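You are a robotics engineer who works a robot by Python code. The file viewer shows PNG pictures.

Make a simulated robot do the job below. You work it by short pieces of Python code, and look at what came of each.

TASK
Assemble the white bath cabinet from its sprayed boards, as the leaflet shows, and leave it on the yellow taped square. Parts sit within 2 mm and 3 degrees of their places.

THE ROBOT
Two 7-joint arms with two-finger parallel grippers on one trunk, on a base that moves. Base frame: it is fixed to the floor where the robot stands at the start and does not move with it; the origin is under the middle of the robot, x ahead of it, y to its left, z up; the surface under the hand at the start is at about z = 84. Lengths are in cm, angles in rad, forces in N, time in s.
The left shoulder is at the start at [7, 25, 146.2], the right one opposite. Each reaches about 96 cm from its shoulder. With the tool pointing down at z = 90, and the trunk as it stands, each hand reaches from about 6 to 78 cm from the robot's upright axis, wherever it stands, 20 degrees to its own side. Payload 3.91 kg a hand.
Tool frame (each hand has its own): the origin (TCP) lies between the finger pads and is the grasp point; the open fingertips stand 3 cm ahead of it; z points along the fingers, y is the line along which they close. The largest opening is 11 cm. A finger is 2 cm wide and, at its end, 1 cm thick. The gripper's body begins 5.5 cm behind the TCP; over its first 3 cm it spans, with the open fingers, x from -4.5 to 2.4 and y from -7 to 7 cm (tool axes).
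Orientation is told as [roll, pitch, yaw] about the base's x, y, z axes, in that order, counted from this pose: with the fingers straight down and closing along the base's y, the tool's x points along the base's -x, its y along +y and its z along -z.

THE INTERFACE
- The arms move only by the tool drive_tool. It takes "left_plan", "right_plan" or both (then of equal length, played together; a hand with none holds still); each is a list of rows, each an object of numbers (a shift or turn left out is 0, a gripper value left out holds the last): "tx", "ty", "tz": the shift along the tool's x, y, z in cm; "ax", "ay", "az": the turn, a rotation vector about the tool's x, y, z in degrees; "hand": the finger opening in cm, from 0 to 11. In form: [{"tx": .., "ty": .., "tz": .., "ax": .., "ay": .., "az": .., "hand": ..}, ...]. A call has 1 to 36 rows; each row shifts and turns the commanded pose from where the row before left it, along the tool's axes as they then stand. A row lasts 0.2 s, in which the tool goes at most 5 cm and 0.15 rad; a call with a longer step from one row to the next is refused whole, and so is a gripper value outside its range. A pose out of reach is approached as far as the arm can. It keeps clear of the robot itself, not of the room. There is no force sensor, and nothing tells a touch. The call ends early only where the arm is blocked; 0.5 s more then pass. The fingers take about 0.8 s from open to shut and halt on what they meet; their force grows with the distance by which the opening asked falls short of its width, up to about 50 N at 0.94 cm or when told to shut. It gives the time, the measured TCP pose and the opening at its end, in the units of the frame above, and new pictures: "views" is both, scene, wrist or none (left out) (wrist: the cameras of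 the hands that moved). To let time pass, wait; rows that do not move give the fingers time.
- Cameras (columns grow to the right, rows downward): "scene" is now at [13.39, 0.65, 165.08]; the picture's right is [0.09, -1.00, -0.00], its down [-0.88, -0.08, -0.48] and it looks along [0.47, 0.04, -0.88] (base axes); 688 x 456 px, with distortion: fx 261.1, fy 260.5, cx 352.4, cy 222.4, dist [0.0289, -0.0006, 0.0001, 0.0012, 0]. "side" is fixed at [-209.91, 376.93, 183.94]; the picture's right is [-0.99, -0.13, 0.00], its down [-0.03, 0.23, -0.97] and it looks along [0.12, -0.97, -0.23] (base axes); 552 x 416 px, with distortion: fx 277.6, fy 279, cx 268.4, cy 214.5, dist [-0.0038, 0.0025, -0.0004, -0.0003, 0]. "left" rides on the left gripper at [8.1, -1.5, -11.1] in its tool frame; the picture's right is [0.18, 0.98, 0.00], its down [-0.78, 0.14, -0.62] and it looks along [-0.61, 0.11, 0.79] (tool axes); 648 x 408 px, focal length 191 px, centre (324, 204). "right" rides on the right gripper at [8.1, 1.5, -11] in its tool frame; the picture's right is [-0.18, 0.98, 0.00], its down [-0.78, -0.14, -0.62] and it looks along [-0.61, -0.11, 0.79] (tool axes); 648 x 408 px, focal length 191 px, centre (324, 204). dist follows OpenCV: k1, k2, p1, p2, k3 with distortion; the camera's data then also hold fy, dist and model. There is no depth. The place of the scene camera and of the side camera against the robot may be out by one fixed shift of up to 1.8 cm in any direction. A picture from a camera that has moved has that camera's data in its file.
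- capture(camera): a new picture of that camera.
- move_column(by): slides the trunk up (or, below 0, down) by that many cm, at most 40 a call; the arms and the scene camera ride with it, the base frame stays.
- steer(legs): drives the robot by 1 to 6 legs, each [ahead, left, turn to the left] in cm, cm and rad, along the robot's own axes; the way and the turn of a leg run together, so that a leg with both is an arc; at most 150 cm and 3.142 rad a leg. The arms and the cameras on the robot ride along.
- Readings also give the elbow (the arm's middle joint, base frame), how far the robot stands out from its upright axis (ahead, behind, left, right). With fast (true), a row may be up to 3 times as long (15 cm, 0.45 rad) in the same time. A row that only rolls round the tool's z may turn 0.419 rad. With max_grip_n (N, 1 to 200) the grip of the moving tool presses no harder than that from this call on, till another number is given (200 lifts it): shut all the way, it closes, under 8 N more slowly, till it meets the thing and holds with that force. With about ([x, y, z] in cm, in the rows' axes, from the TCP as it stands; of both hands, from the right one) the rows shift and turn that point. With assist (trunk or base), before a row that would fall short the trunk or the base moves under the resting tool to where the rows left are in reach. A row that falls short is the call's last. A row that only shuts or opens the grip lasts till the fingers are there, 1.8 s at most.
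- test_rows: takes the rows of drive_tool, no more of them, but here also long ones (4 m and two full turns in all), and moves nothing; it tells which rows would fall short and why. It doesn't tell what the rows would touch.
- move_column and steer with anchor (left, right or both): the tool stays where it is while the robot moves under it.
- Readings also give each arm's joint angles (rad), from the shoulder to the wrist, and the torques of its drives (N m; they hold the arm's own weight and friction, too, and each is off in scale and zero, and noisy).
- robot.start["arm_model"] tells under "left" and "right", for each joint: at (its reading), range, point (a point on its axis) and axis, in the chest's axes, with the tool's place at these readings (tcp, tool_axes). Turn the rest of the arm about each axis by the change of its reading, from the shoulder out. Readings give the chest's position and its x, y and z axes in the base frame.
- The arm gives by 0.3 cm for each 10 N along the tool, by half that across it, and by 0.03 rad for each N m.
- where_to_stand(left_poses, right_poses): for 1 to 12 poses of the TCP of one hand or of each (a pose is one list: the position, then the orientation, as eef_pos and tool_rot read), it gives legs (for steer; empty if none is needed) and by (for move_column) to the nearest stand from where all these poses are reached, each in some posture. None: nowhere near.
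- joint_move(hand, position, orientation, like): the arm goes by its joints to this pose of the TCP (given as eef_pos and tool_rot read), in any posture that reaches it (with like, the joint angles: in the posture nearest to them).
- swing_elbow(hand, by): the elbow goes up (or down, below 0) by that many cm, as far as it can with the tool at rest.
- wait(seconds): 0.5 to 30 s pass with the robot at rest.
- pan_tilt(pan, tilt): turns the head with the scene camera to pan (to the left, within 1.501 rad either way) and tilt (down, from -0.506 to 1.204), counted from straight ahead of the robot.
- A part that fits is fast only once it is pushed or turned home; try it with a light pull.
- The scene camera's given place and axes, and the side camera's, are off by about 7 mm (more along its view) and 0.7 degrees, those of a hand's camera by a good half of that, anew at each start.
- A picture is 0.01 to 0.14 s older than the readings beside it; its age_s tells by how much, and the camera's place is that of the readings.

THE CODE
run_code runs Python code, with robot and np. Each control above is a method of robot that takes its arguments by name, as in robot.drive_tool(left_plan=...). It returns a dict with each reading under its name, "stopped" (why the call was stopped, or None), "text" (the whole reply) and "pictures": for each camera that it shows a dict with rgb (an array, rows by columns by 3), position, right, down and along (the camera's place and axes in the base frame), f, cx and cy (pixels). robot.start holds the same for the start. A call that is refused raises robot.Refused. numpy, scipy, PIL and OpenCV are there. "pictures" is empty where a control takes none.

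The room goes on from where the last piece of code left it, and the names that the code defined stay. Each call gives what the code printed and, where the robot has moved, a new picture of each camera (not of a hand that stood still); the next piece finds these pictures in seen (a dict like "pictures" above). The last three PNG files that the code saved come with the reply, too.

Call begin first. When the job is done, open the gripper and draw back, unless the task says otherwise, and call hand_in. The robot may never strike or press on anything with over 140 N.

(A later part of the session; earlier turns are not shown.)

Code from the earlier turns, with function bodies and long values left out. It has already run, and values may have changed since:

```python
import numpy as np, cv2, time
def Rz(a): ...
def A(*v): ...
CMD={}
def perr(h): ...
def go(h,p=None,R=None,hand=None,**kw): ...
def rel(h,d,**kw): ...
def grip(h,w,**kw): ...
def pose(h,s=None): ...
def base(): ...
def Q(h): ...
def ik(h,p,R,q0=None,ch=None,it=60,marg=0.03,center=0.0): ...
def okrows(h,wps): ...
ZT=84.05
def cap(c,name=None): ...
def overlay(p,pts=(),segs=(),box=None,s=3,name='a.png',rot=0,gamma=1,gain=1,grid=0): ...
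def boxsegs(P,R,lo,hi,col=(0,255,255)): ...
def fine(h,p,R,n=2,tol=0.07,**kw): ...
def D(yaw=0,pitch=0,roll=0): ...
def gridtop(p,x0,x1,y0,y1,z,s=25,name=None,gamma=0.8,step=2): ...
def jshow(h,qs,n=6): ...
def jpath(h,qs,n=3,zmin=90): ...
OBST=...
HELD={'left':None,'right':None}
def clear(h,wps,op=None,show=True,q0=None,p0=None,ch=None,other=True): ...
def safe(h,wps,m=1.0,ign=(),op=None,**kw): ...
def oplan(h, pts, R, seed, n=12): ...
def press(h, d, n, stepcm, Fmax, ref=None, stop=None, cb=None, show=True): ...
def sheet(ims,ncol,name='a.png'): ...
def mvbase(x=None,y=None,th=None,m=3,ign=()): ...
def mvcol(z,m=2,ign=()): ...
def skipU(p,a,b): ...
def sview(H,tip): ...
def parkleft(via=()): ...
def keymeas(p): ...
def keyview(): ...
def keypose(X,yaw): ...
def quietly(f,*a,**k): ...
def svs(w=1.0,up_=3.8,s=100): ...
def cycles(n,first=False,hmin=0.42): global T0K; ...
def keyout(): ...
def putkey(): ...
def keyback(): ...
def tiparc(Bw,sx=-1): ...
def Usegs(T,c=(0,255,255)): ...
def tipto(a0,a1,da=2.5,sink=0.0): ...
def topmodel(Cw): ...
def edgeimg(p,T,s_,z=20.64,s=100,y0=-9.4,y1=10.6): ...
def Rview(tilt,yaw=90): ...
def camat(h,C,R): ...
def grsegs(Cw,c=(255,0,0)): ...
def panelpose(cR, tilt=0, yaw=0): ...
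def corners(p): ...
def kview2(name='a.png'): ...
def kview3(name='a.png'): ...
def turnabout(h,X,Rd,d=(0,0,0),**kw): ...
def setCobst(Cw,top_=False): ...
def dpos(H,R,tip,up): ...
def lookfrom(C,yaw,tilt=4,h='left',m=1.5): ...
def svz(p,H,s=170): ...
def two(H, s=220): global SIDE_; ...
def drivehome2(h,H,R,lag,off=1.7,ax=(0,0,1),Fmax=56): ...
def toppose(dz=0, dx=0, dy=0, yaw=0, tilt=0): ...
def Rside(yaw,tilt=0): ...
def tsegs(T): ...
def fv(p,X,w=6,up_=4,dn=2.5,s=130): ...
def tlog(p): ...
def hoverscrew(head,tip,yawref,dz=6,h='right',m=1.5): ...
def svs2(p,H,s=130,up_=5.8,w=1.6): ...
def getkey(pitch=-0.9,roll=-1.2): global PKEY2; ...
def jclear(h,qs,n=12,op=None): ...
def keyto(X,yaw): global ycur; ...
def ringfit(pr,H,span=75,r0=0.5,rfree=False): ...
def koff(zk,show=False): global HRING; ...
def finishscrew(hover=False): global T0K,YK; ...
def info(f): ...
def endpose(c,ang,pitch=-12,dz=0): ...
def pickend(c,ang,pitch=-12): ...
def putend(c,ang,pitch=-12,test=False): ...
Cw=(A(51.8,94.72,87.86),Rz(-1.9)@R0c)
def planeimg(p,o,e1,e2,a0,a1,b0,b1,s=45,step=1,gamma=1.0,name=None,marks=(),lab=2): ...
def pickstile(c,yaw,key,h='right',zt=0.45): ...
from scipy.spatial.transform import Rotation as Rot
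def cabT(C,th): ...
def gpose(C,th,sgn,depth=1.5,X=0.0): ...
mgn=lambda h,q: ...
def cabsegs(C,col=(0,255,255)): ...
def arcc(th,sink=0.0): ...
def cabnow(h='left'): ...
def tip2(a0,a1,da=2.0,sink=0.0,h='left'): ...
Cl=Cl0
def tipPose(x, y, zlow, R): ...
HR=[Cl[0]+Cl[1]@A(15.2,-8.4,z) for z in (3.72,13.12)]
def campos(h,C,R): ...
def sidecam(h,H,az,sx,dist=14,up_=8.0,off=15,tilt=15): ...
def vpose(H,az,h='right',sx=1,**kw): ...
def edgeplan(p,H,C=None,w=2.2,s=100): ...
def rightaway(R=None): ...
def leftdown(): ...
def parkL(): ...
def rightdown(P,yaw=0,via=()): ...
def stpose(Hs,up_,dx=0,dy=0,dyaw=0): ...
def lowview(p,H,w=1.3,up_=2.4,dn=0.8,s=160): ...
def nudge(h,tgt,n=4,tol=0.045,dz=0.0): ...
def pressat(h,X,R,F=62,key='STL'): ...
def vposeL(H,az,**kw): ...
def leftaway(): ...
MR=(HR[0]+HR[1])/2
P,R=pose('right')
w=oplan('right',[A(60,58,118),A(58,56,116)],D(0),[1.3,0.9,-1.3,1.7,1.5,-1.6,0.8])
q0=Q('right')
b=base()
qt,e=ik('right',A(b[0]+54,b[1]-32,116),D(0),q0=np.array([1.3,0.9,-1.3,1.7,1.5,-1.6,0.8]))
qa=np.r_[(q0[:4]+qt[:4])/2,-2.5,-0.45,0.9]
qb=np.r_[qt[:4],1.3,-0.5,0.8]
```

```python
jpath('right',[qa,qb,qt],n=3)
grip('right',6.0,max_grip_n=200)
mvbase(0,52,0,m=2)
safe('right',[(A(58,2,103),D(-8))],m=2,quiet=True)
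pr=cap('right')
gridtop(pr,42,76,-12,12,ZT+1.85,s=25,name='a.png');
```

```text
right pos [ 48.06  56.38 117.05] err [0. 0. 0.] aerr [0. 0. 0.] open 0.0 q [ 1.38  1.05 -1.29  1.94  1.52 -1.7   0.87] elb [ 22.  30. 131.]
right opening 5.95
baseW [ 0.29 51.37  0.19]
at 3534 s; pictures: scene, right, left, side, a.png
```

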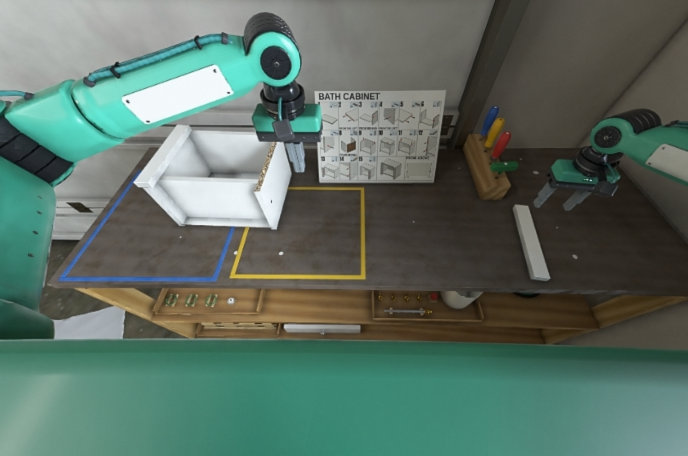

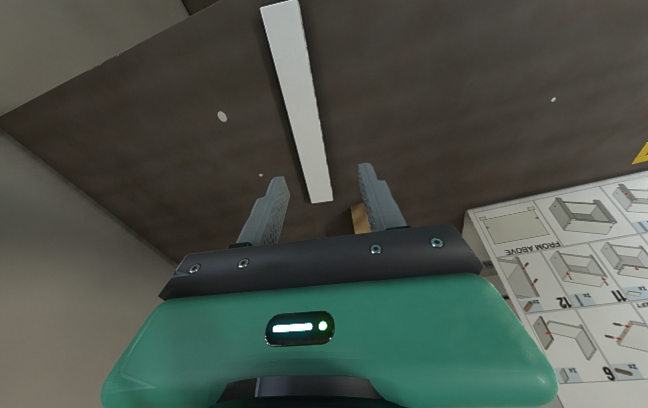

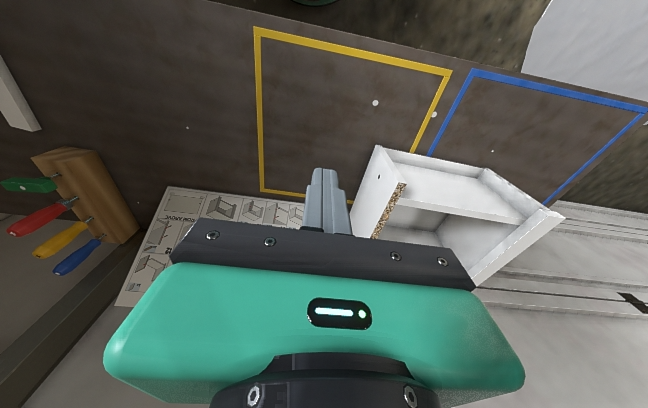

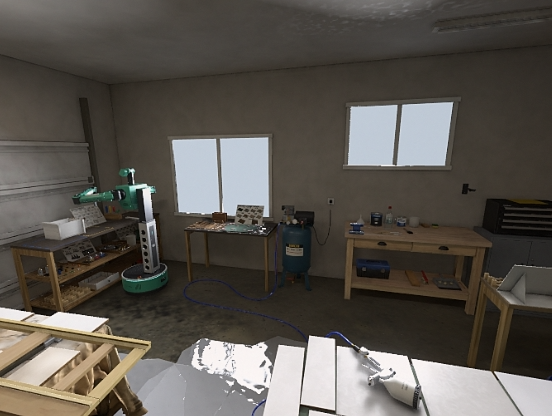

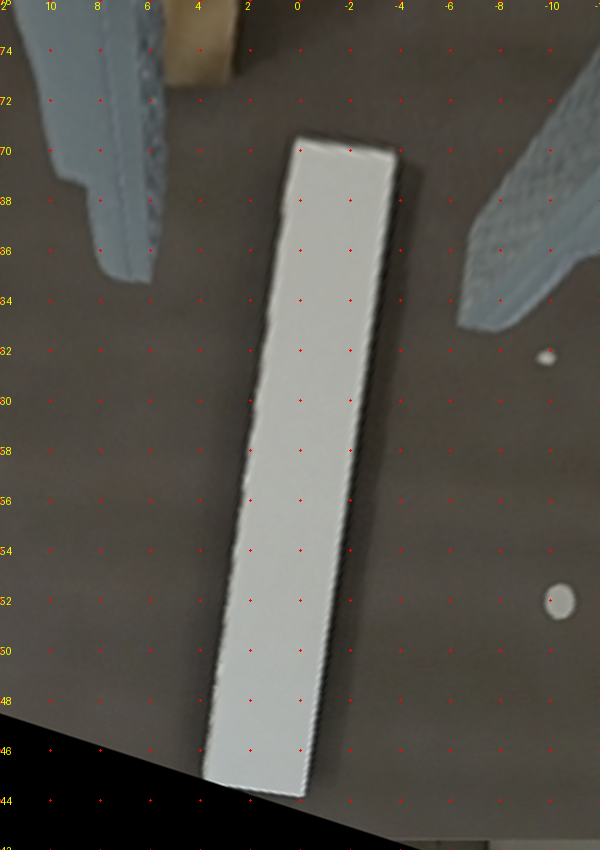

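```python
Pm,Rm=pickstile((57.33,0),-8.2,'st2')
Rd=Rz(8.2)@Rm; Pd=A(58,38,Pm[2])
safe('right',[(A(58,20,96),Rd),(Pd+A(0,0,3),Rd)],m=1.5,quiet=True)
fine('right',Pd+A(0,0,0.9),Rd)
press('right',(0,0,-1),6,0.25,6)
grip('right',4.6); grip('right',6.0); HELD['right']=None
OBST['st2']=(A(58,38,ZT),Rz(0),A(-13.2,-2.1,0),A(13.2,2.1,1.9))
rel('right',(0,0,8),quiet=True)
safe('right',[(A(58,20,108),D(0)),(A(56,10,120),D(0))],m=2,quiet=True)
grip('right',0,max_grip_n=30); grip('left',6.0,max_grip_n=200)
mvbase(4,50,0,m=2)
safe('left',[(A(57,39,104),D(0))],m=2,quiet=True)
pl=cap('left')
gridtop(pl,42,76,28,48,ZT+1.85,s=25,name='a.png');
```

```text
right fine [57.39 -0.12 89.79] e [ 0.06 -0.12  0.09] [ 0.03 -0.17 -0.26]
right fine [57.37 -0.07 87.54] e [ 0.04 -0.07  0.04] [ 0.03 -0.04  0.33]
right opening 3.92
right fine [58.07 37.97 88.37] e [ 0.07 -0.03 -0.06] [-0.1   0.18  0.29]
press (travel,lag,N) [(0.12, 0.13, 1), (0.36, 0.14, 1), (0.57, 0.18, 0), (0.83, 0.17, 1), (0.86, 0.39, 7)]
right opening 4.65
right opening 6.0
right opening 0.0
left opening 5.95
baseW [ 4.52 49.65  0.31]
at 3564 s; pictures: scene, right, left, side, a.png
```

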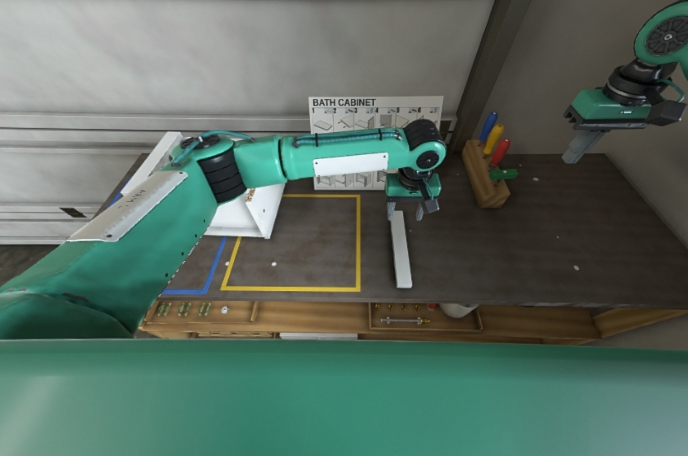

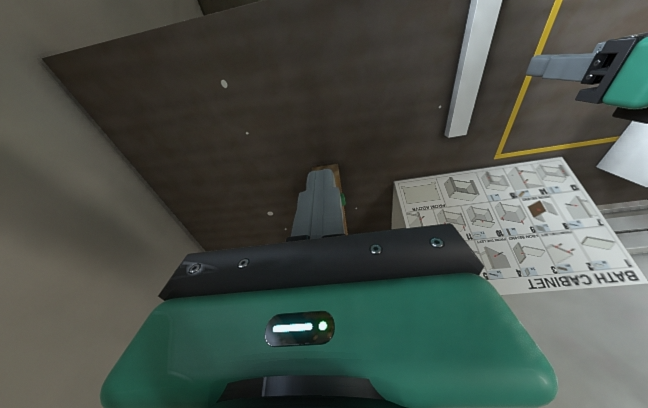

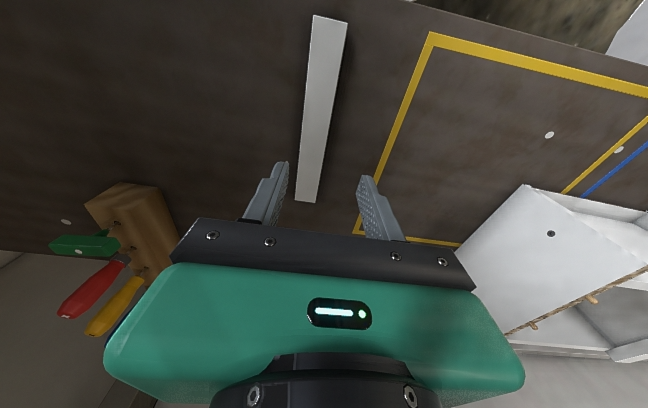

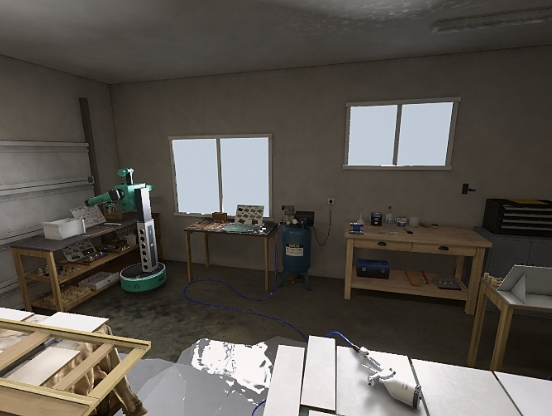

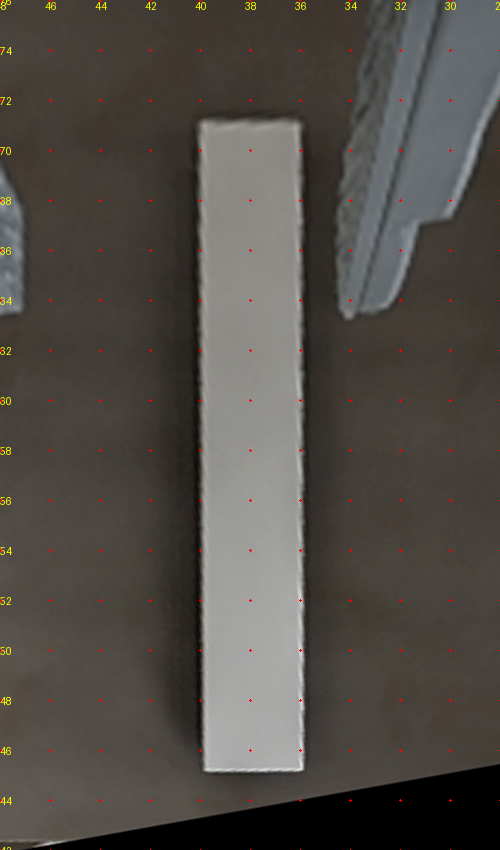

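```python
PS2=pickstile((57.44,37.95),0.3,'st2',h='left',zt=0.4)
SM=A(PS2[0][0]-57.44,0,PS2[0][2]-ZT); print(SM)
safe('left',[(A(58,44,104),D(0)),(A(60,56,118),D(0))],m=2,quiet=True)
mvbase(8.5,89,0,m=2); mvcol(131)
print(pose('left')[0].round(1),pose('right')[0].round(1))
V1=sidecam('right',MR,72,1,dist=19.5,up_=-1.5,off=10,tilt=0)
V2=sidecam('right',MR,32,1,dist=24,up_=-1.5,off=10,tilt=0)
w=oplan('right',[A(62,56,118),V1[0]+A(-2,-4,8),V1[0]],V1[1],[0.59,0.25,-0.09,1.02,1.83,-1.5,0.03])
print(V1[0].round(1),okrows('right',w+[V2])); clear('right',w+[V2],op=0)
```

```text
left fine [57.43 38.01 89.66] e [-0.01  0.06  0.01] [-0.01 -0.08  0.29]
left fine [57.41 38.   87.46] e [-0.03  0.05  0.01] [ 0.01 -0.03 -0.27]
left opening 3.95
[0.07 0.   3.35]
baseW [ 8.09 89.29  0.14]
chest z 131.23
[ 64.4  95.2 115.7] [ 63.6  47.6 118. ]
[76.6 70.  99.1] (True, 'every row is in reach')
clear {'leaf': 4.9, 'SR': 4.8} ikerr 0.00 marg 0.22 q [ 0.11  0.79 -0.53  1.84  2.64 -0.18 -0.34]
at 3577 s; pictures: scene, right, left, side
```

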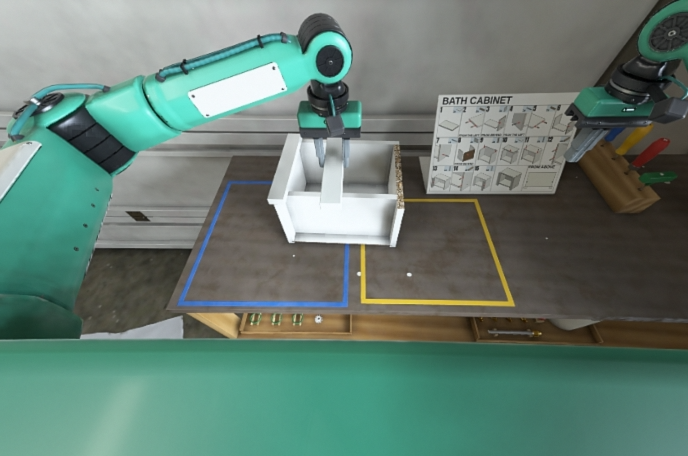

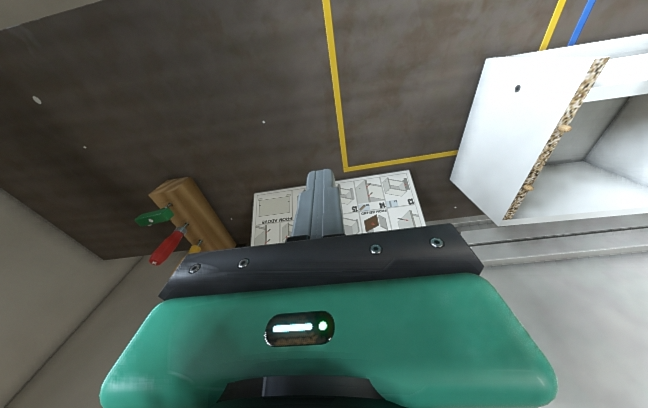

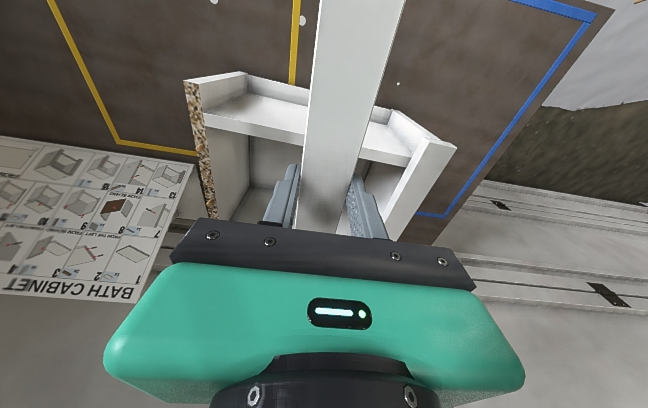

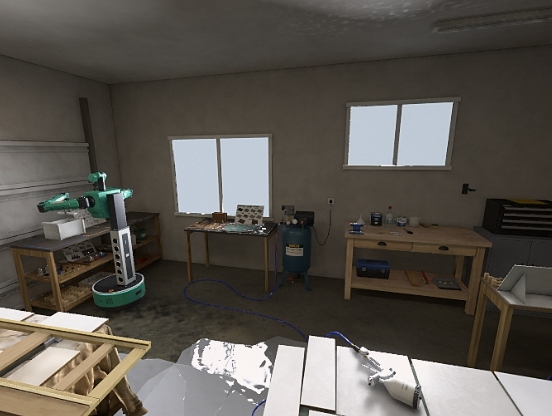

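```python
safe('right',w,m=2,op=0,quiet=True); print(Q('right').round(2))
HRc=[h_+A(-0.03,0.08,0) for h_ in HR]
safe('left',[(stpose(HRc,8)[0]+A(0,5,0),stpose(HRc,8)[1]),stpose(HRc,5),stpose(HRc,2.0)],m=1.2,step=2.5,quiet=True); fine('left',*stpose(HRc,1.5))
print(Q('left').round(2))
p1=cap('right')
clear('right',[V2],op=0)
sheet([np.asarray(svz(p1,H_)) for H_ in HR],2)
```

```text
[ 0.69  0.59 -0.76  1.1   2.49 -1.17 -0.16]
left fine [ 73.06  78.85 106.9 ] e [-0.09 -0.03  0.  ] [-0.06 -0.25 -0.32]
[ 1.41 -0.02 -1.44  1.13  1.36 -1.62  1.09]
clear {'SR': 5.3, 'arm': 5.0, 'oheld': 5.3} ikerr 0.00 marg 0.36 q [ 0.1   0.78 -0.5   1.84  2.5  -0.19 -0.21]
u axis [ 1.   -0.06  0.  ]
u axis [ 0.87 -0.49  0.  ]
at 3586 s; pictures: scene, right, left, side, a.png
```

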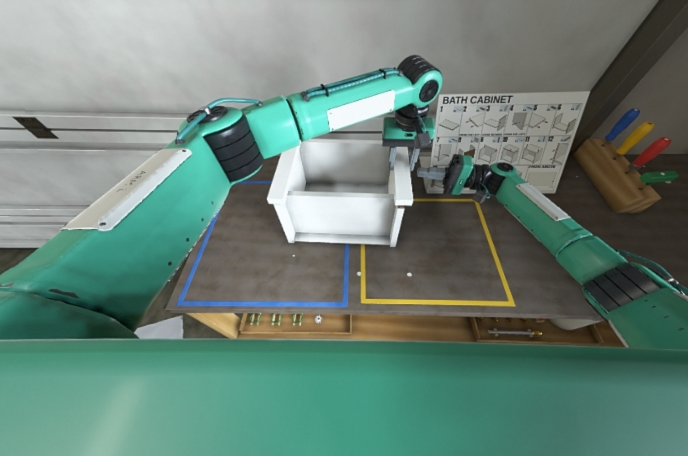

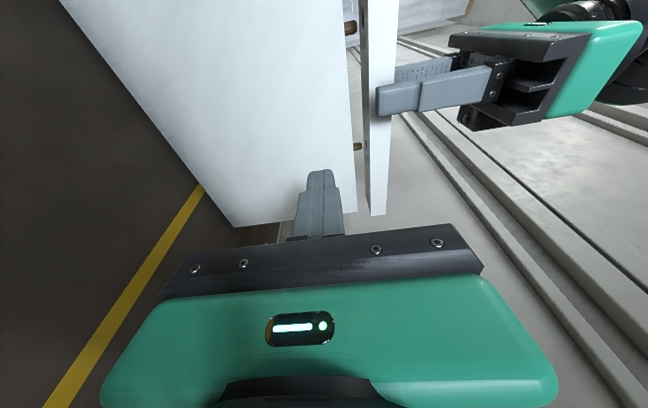

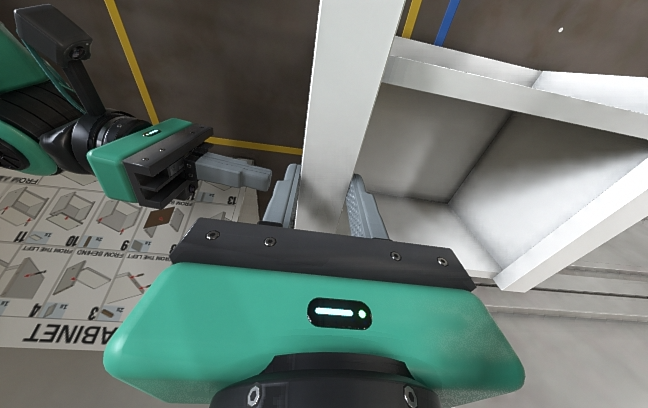

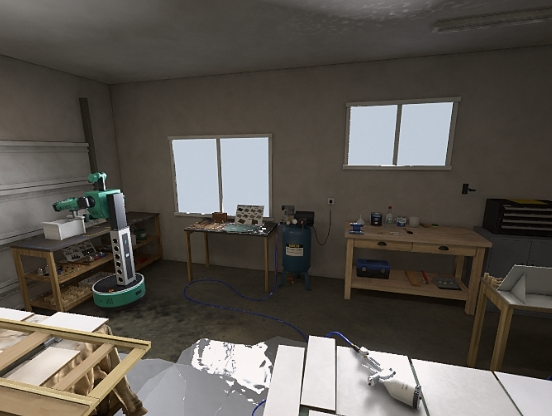

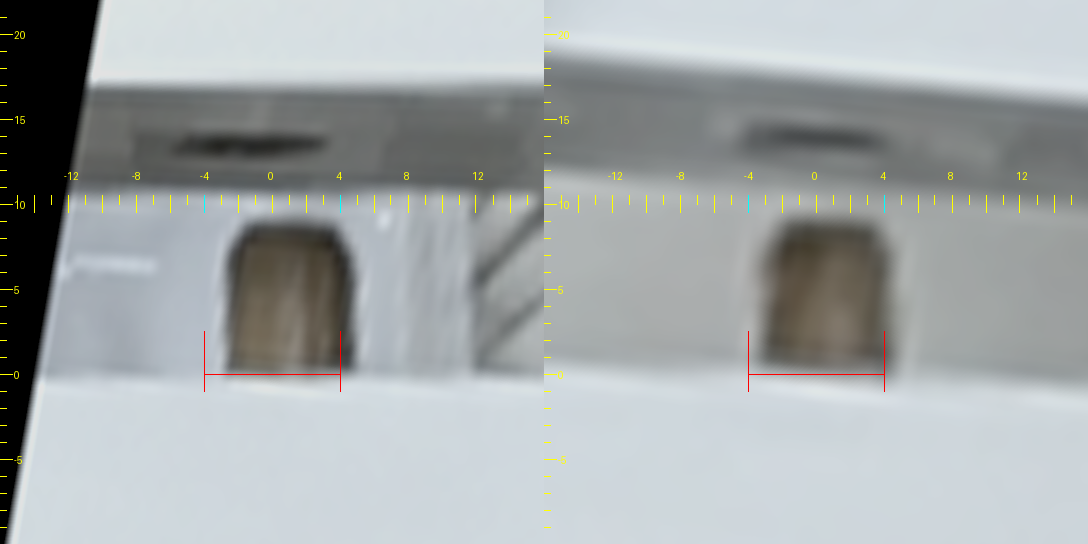

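```python
t0=cap('left')['tcp'][0]; nudge('left',t0+A(0.245,0.1,0))
p1=cap('right')
safe('right',[V2],m=2,op=0,quiet=True); p2=cap('right')
sheet([np.asarray(svz(p,H_,s=150)) for p in (p1,p2) for H_ in HR],2)
```

```text
nudged 3 [-0.04 -0.02  0.11]
u axis [ 1.   -0.06  0.  ]
u axis [ 0.87 -0.49  0.  ]
u axis [ 0.64 -0.77  0.  ]
u axis [ 0.45 -0.89  0.  ]
at 3590 s; pictures: scene, right, left, side, a.png
```

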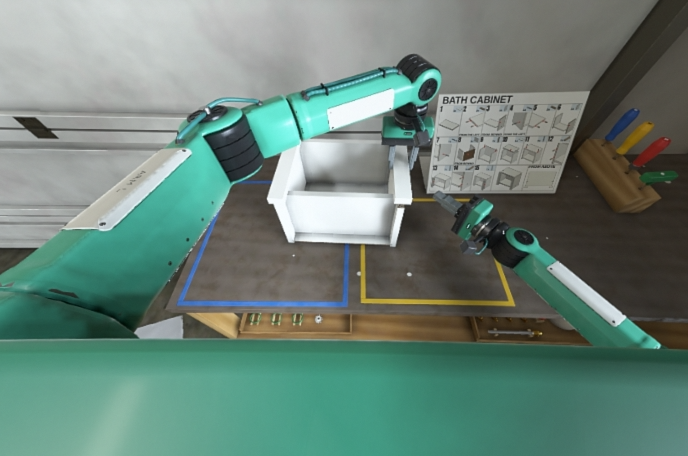

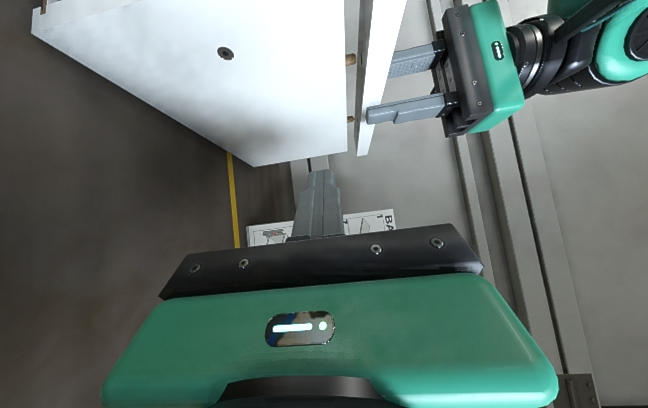

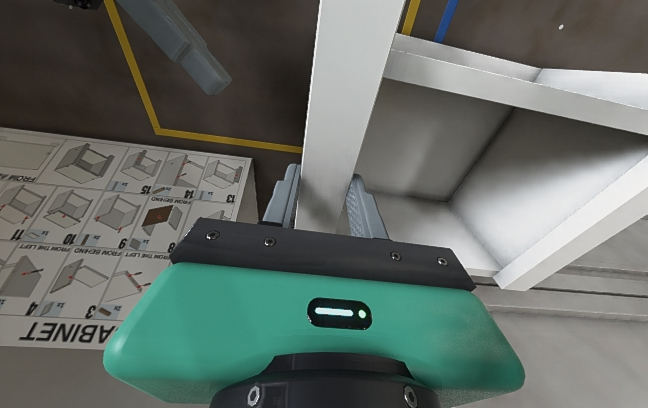

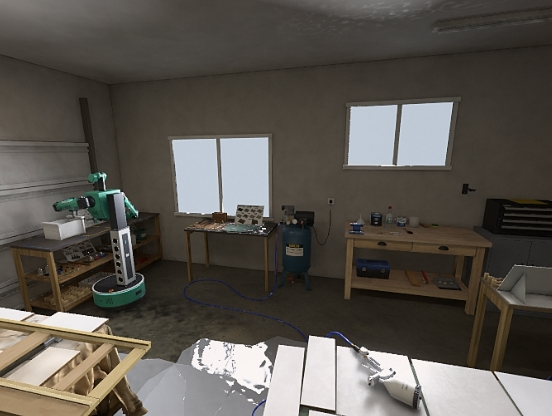

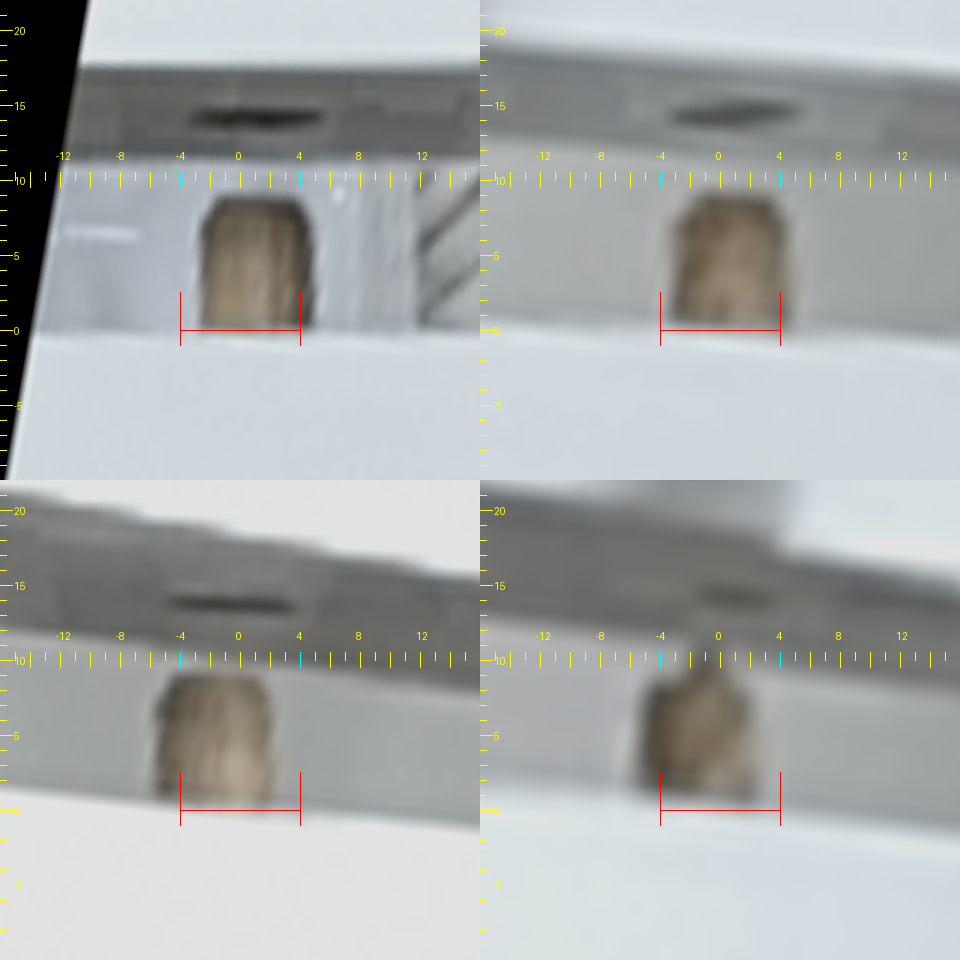

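```python
t0=cap('left')['tcp'][0]; nudge('left',t0+A(0.02,0.17,0),n=5)
p2=cap('right')
sheet([np.asarray(svz(p2,H_,s=170)) for H_ in HR],2)
```

```text
nudged 4 [-0.01 -0.05 -0.09]
u axis [ 0.64 -0.76  0.  ]
u axis [ 0.46 -0.89  0.  ]
at 3592 s; pictures: scene, side, a.png
```

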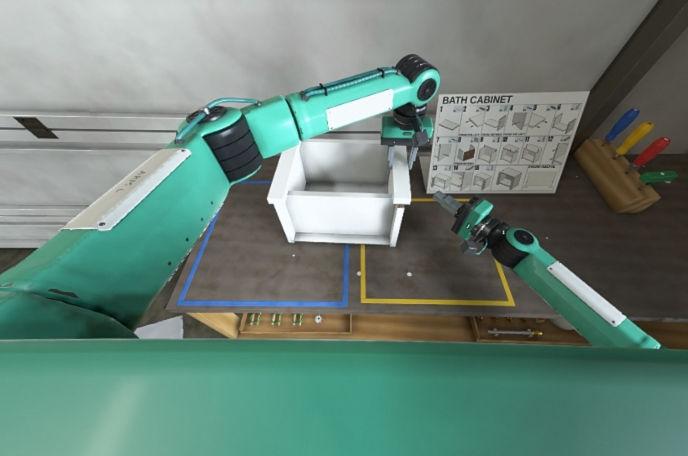

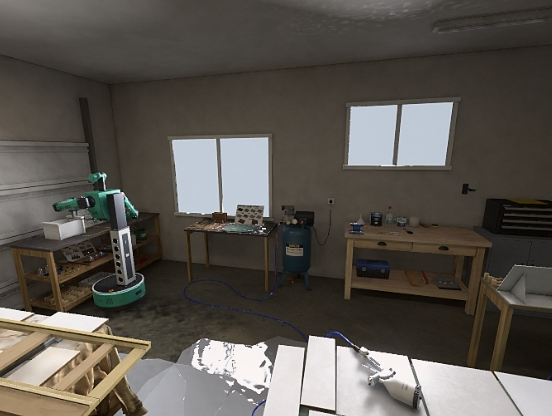

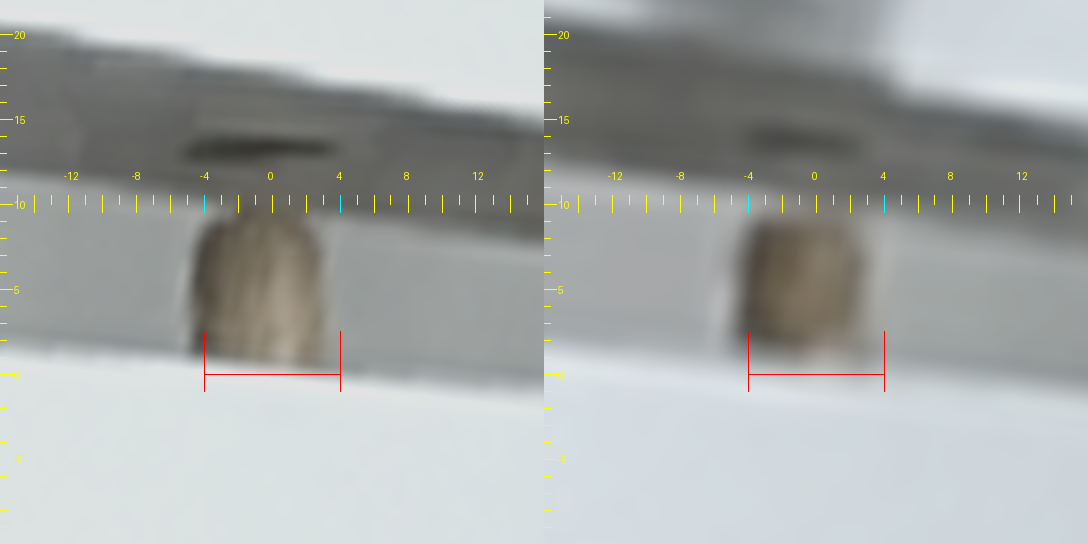

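```python
t1=cap('left')['tcp'][0]
log=press('left',(0,0,-1),11,0.2,26,stop=1.6)
print((cap('left')['tcp'][0]-t1).round(2))
p2=cap('right')
sheet([np.asarray(svz(p2,H_,s=170)) for H_ in HR],2)
```

```text
press (travel,lag,N) [(0.11, 0.09, 0), (0.39, 0.01, 0), (0.59, 0.01, -1), (0.6, 0.2, 3), (0.63, 0.37, 6), (0.8, 0.4, 9), (0.83, 0.57, 12), (0.86, 0.74, 13), (0.9, 0.9, 16), (0.96, 1.04, 19), (1.07, 1.13, 23)]
[ 0.02 -0.03 -1.07]
u axis [ 0.64 -0.77  0.  ]
u axis [ 0.45 -0.89  0.  ]
at 3598 s; pictures: scene, left, side, a.png
```

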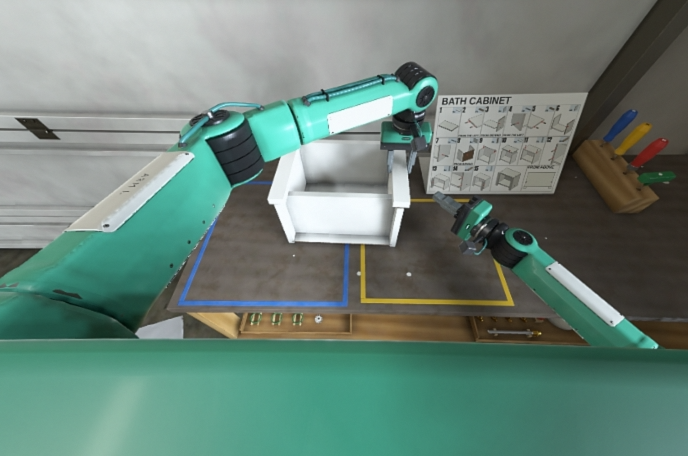

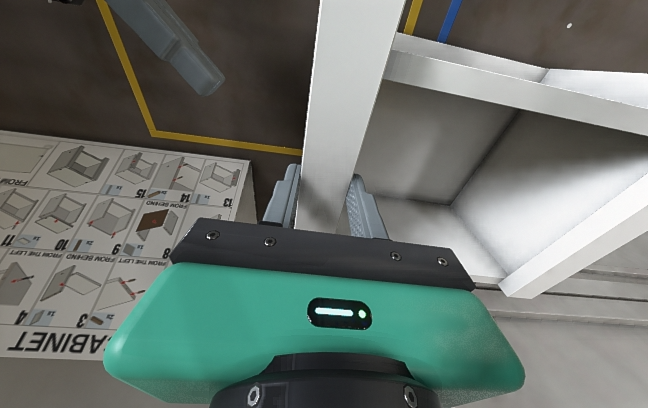

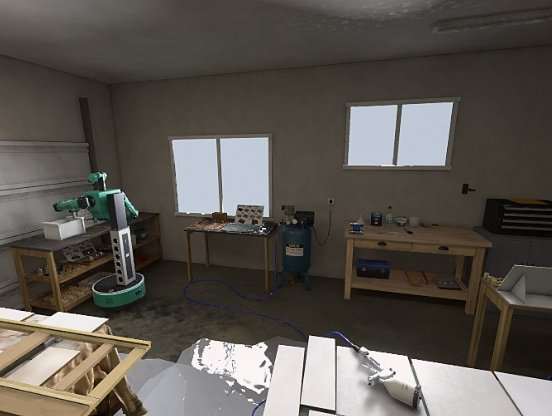

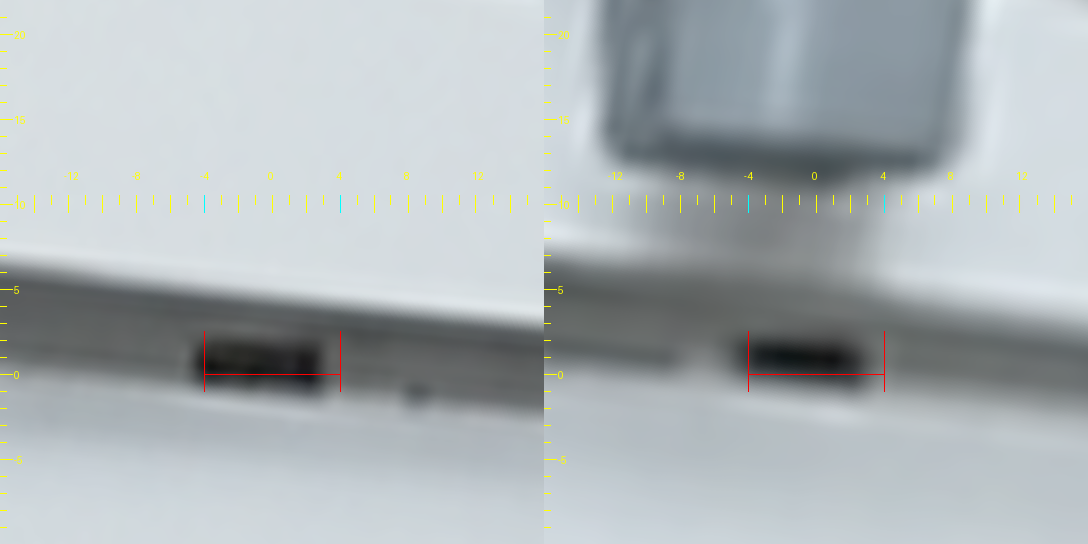

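```python
log2=press('left',(0,0,-1),11,0.2,36)
zseat=cap('left')['tcp'][0][2]
lag=perr('left')[0][2]; print('lag',lag,'z',zseat,'nominal',stpose(HR,0)[0][2])
rel('left',(0,0,lag-0.05),step=0.6,quiet=True); print(perr('left'),cap('left')['tcp'][0][2])
logp=press('left',(0,0,1),4,0.12,7)
rel('left',(0,0,-0.12*len(logp)),quiet=True)
grip('left',4.6); grip('left',6.0); HELD['left']=None
rel('left',(0,0,4.0),step=1.5,quiet=True)
OBST['STR']=(Cl[0],Cl[1],A(13.2,-10.25,-3.81),A(17.2,-8.4,22.1))
grip('left',0,max_grip_n=200)
pressat('left',HRc[0]+A(-1,0.03,1.85),D(-1.9))
pressat('left',HRc[1]+A(0,0,1.85),D(-1.9))
Fr=Cl[0]+Cl[1]@A(15.2,-8.4,-3.81)
V3=sidecam('right',Fr,45,1,dist=19,up_=0.0,off=14,tilt=0)
safe('right',[V3],m=2,op=0,quiet=True); p3=cap('right')
planeimg(p3,Fr,Cl[1][:,0],Cl[1][:,1],-3,3,-3,2,s=110,step=0.5,lab=1,name='a.png');
```

```text
press (travel,lag,N) [(-0.02, 0.22, 3), (0.03, 0.37, 8), (0.04, 0.56, 11), (0.19, 0.61, 14), (0.21, 0.79, 17), (0.21, 0.99, 20), (0.25, 1.15, 23), (0.25, 1.35, 28), (0.28, 1.52, 31), (0.29, 1.71, 39)]
lag 2.850000000000037 z 105.48625493880913 nominal 105.40000000000002
(array([-0.22, -0.2 ,  0.05]), array([-0.07, -0.51, -0.14])) 105.49358506008966
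press (travel,lag,N) [(0.01, 0.11, 7), (0.0, 0.24, 6), (0.0, 0.36, 10)]
left opening 4.65
left opening 6.03
left opening 0.01
left fine [ 67.39  79.07 107.37] e [ 0.01  0.   -0.03] [-0.22  0.01 -0.12]
press (travel,lag,N) [(0.41, -0.01, 0), (0.47, 0.33, 9), (0.47, 0.73, 20), (0.49, 1.11, 30), (0.49, 1.51, 40), (0.49, 1.91, 51), (0.49, 2.31, 58), (0.49, 2.71, 66)]
tip z 103.88
left fine [ 77.8   78.64 107.47] e [ 0.02 -0.09  0.07] [-0.01  0.11 -0.09]
press (travel,lag,N) [(0.59, -0.19, 1), (0.6, 0.2, 12), (0.56, 0.64, 22), (0.57, 1.03, 29), (0.57, 1.43, 34), (0.57, 1.83, 46), (0.56, 2.24, 55), (0.56, 2.64, 61), (0.57, 3.03, 71)]
tip z 103.90
at 3633 s; pictures: scene, right, left, side, a.png
```

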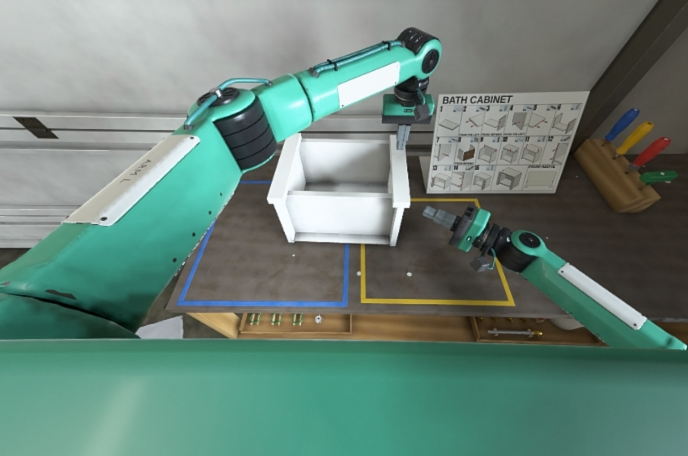

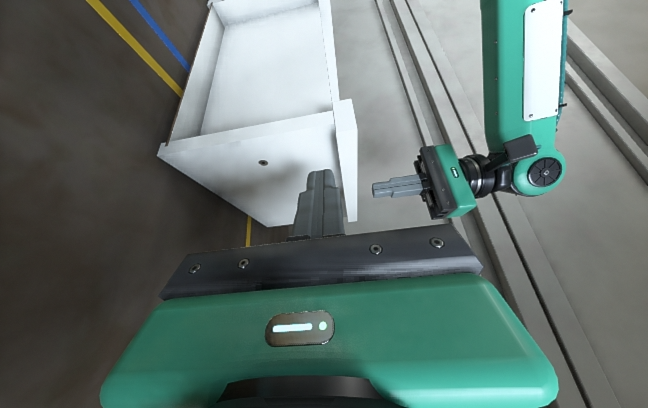

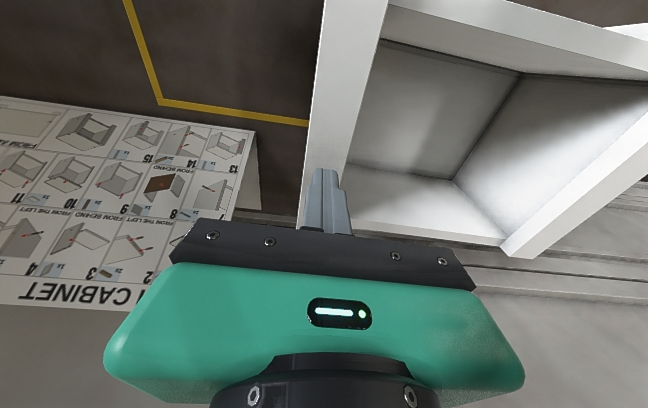

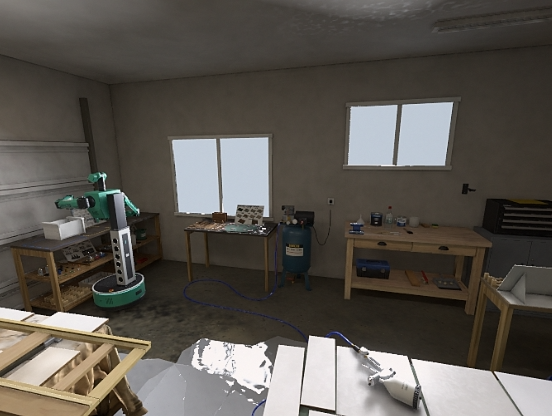

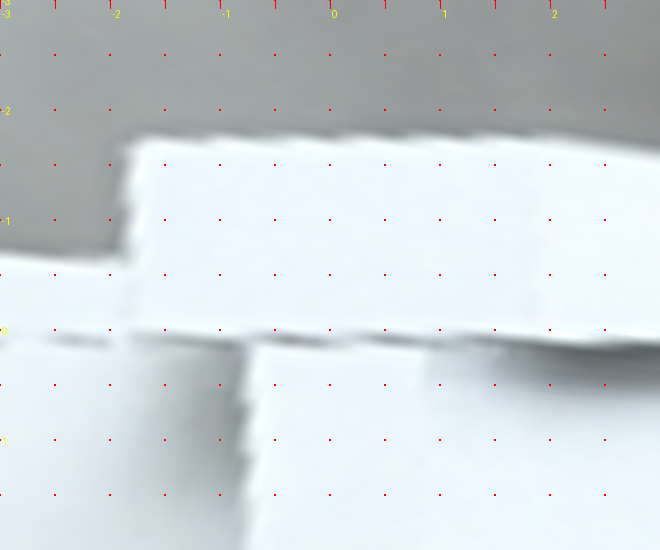

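```python
P,R=pose('right'); safe('right',[(P+A(-1,-12,4),R)],m=2,op=0,quiet=True); print(pose('right')[0].round(1),Q('right').round(2))
safe('left',[(A(76,86,118),D(0))],m=0.5,op=0,quiet=True)
grip('left',4.2,max_grip_n=200)
mvcol(136); mvbase(8.5,80,0,m=2)
safe('left',[(A(72,95,122),D(0,-4))],m=2,op=4.2,quiet=True)
pl=cap('left')
def fullsegs(C): return cabsegs(C)+boxsegs(C[0],C[1],A(-17.2,-10.25,-3.81),A(-13.2,-8.4,22.09),(255,0,0))+boxsegs(C[0],C[1],A(13.2,-10.25,-3.81),A(17.2,-8.4,22.09),(255,0,0))
planeimg(pl,Cl[0]+Cl[1]@A(0,-10.25,0),Cl[1][:,0],-Cl[1][:,2],-19,19,-24,6,s=33,name='a.png',marks=[(sx*x_,z_) for sx in (-1,1) for x_ in (13.2,17.2) for z_ in (3.81,-22.09)]);
```

```text
[ 59.2  58.9 104.2] [-0.15  0.93 -0.11  1.91  2.48 -0.7  -0.04]
left opening 4.24
chest z 135.99
baseW [ 8.53 80.4   0.14]
at 3642 s; pictures: scene, right, left, side, a.png
```

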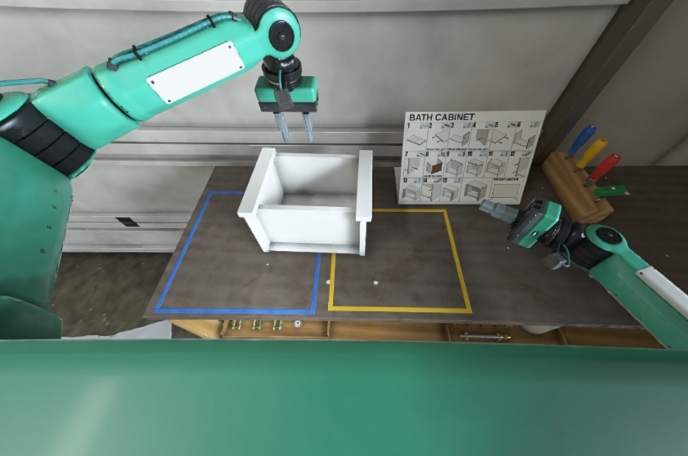

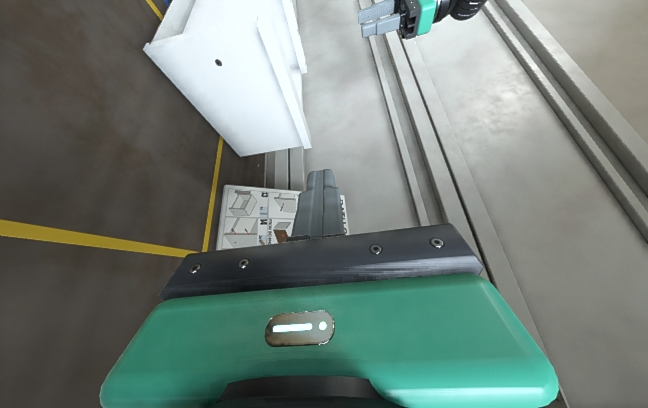

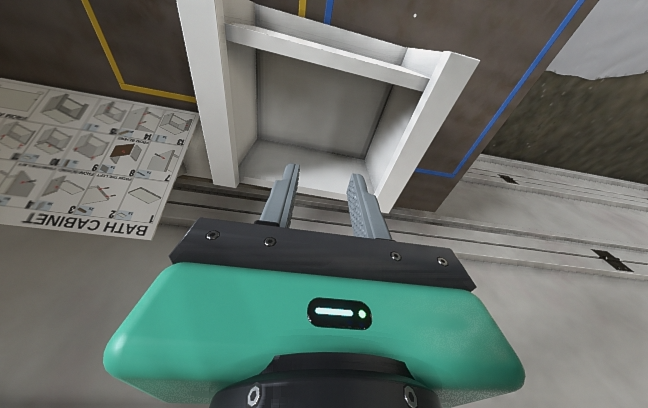

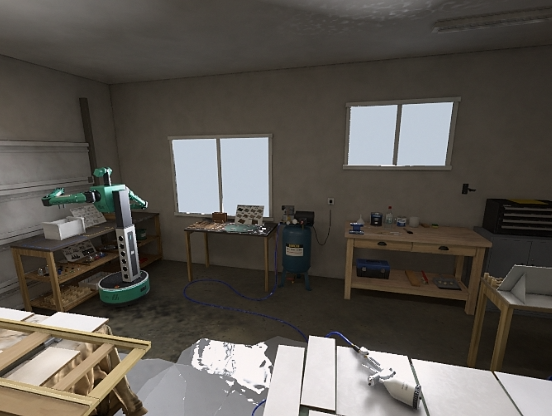

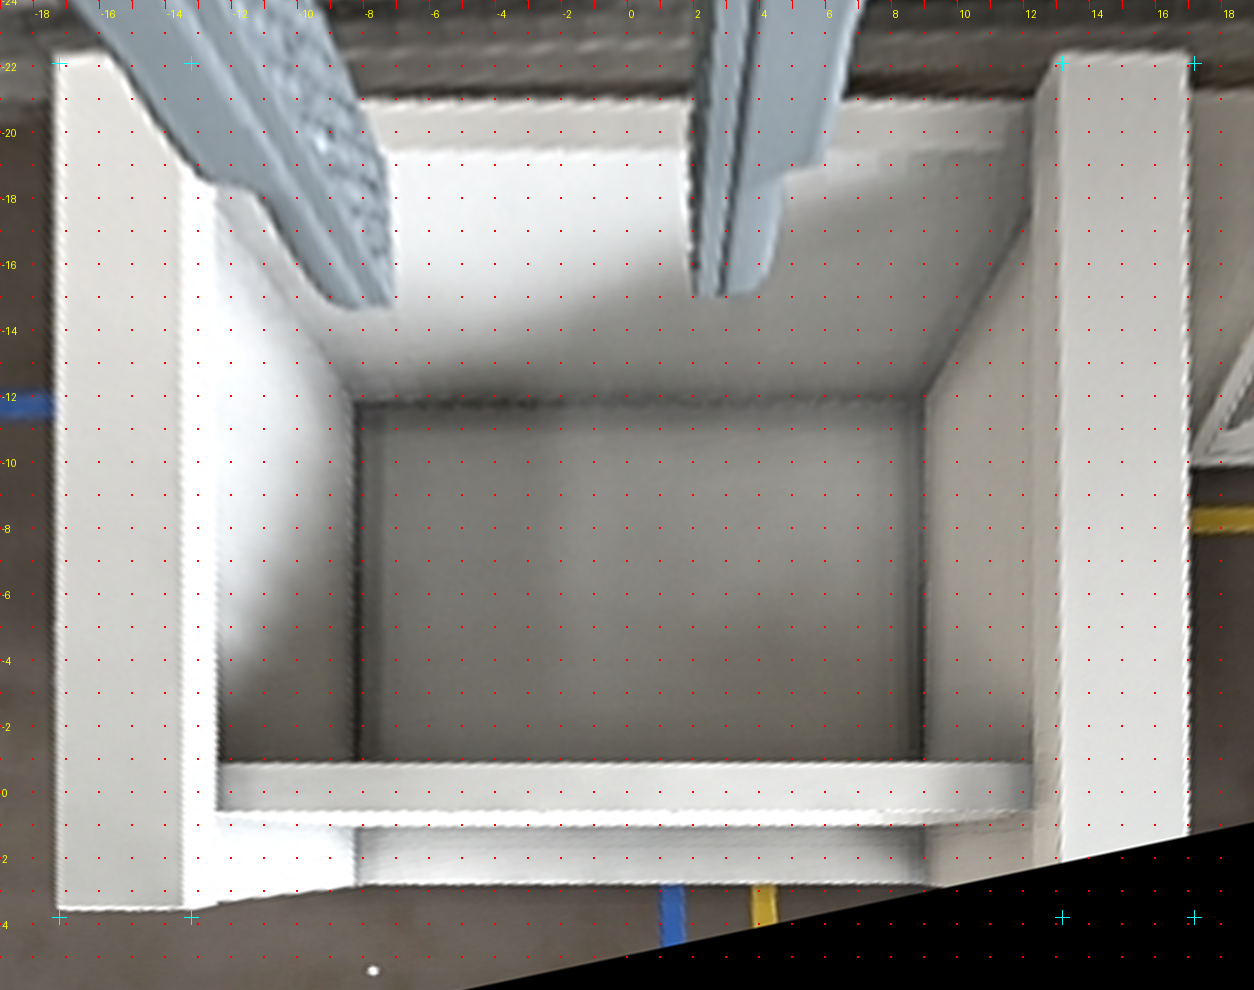

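```python
Cw=(Cw[0]+A(0.22,0.15,0),Cw[1]); Cl=cabT(Cw,90); setCobst(Cl,True)
G,RG=gpose(Cw,90,-1)
w=[(A(76,95,118),D(-45)),(A(84,94,112),D(-91.9)),(G+A(0,0,6.5),RG)]
safe('left',w,m=1.5,op=4.2,quiet=True); fine('left',G+A(0,0,5.5),RG); print(Q('left').round(2))
pl=cap('left')
go('left',G,RG,step=1.5,quiet=True); fine('left',G,RG)
grip('left',0,max_grip_n=200)
Pm,Rm=cap('left')['tcp']; print(Pm.round(2),G.round(2))
PIV=Cw[0]+Cw[1]@A(0,9.6,-3.81); AXT=-Cw[1][:,0]
TC=(Rm.T@(Cl[0]-Pm),Rm.T@Cl[1])
Mi=Rot.from_rotvec(-AXT*np.pi/2).as_matrix()
CMD0=(PIV+Mi@(CMD['left'][0]-PIV),Mi@CMD['left'][1])
print(arcc(90)[0].round(2),CMD['left'][0].round(2))
tip2(90,78,1.5)
pr=cap('right'); overlay(pr,segs=fullsegs(cabnow()),box=(100,0,400,200),s=4,name='a.png');
```

```text
left fine [ 86.67  93.81 106.01] e [-0.03  0.09 -0.04] [ 0.17 -0.04  0.24]
[ 1.39  0.24 -1.48  0.82  1.4  -1.48 -1.02]
left fine [ 86.75  93.72 100.46] e [ 0.05 -0.   -0.09] [-0.19 -0.36  0.21]
left opening 1.6
[ 86.78  93.9  100.45] [ 86.7   93.72 100.55]
[ 86.7   93.72 100.55] [ 86.7   93.72 100.55]
th 78 err [-0.29  0.15 -0.23] [0.01 0.43 0.25] pivots [ 61.48 109.52  84.15] [60.57 79.54 84.07] open 1.6 q [ 1.36  0.43 -1.52  1.26  1.24 -1.34 -0.74]
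at 3653 s; pictures: scene, left, side, a.png
```

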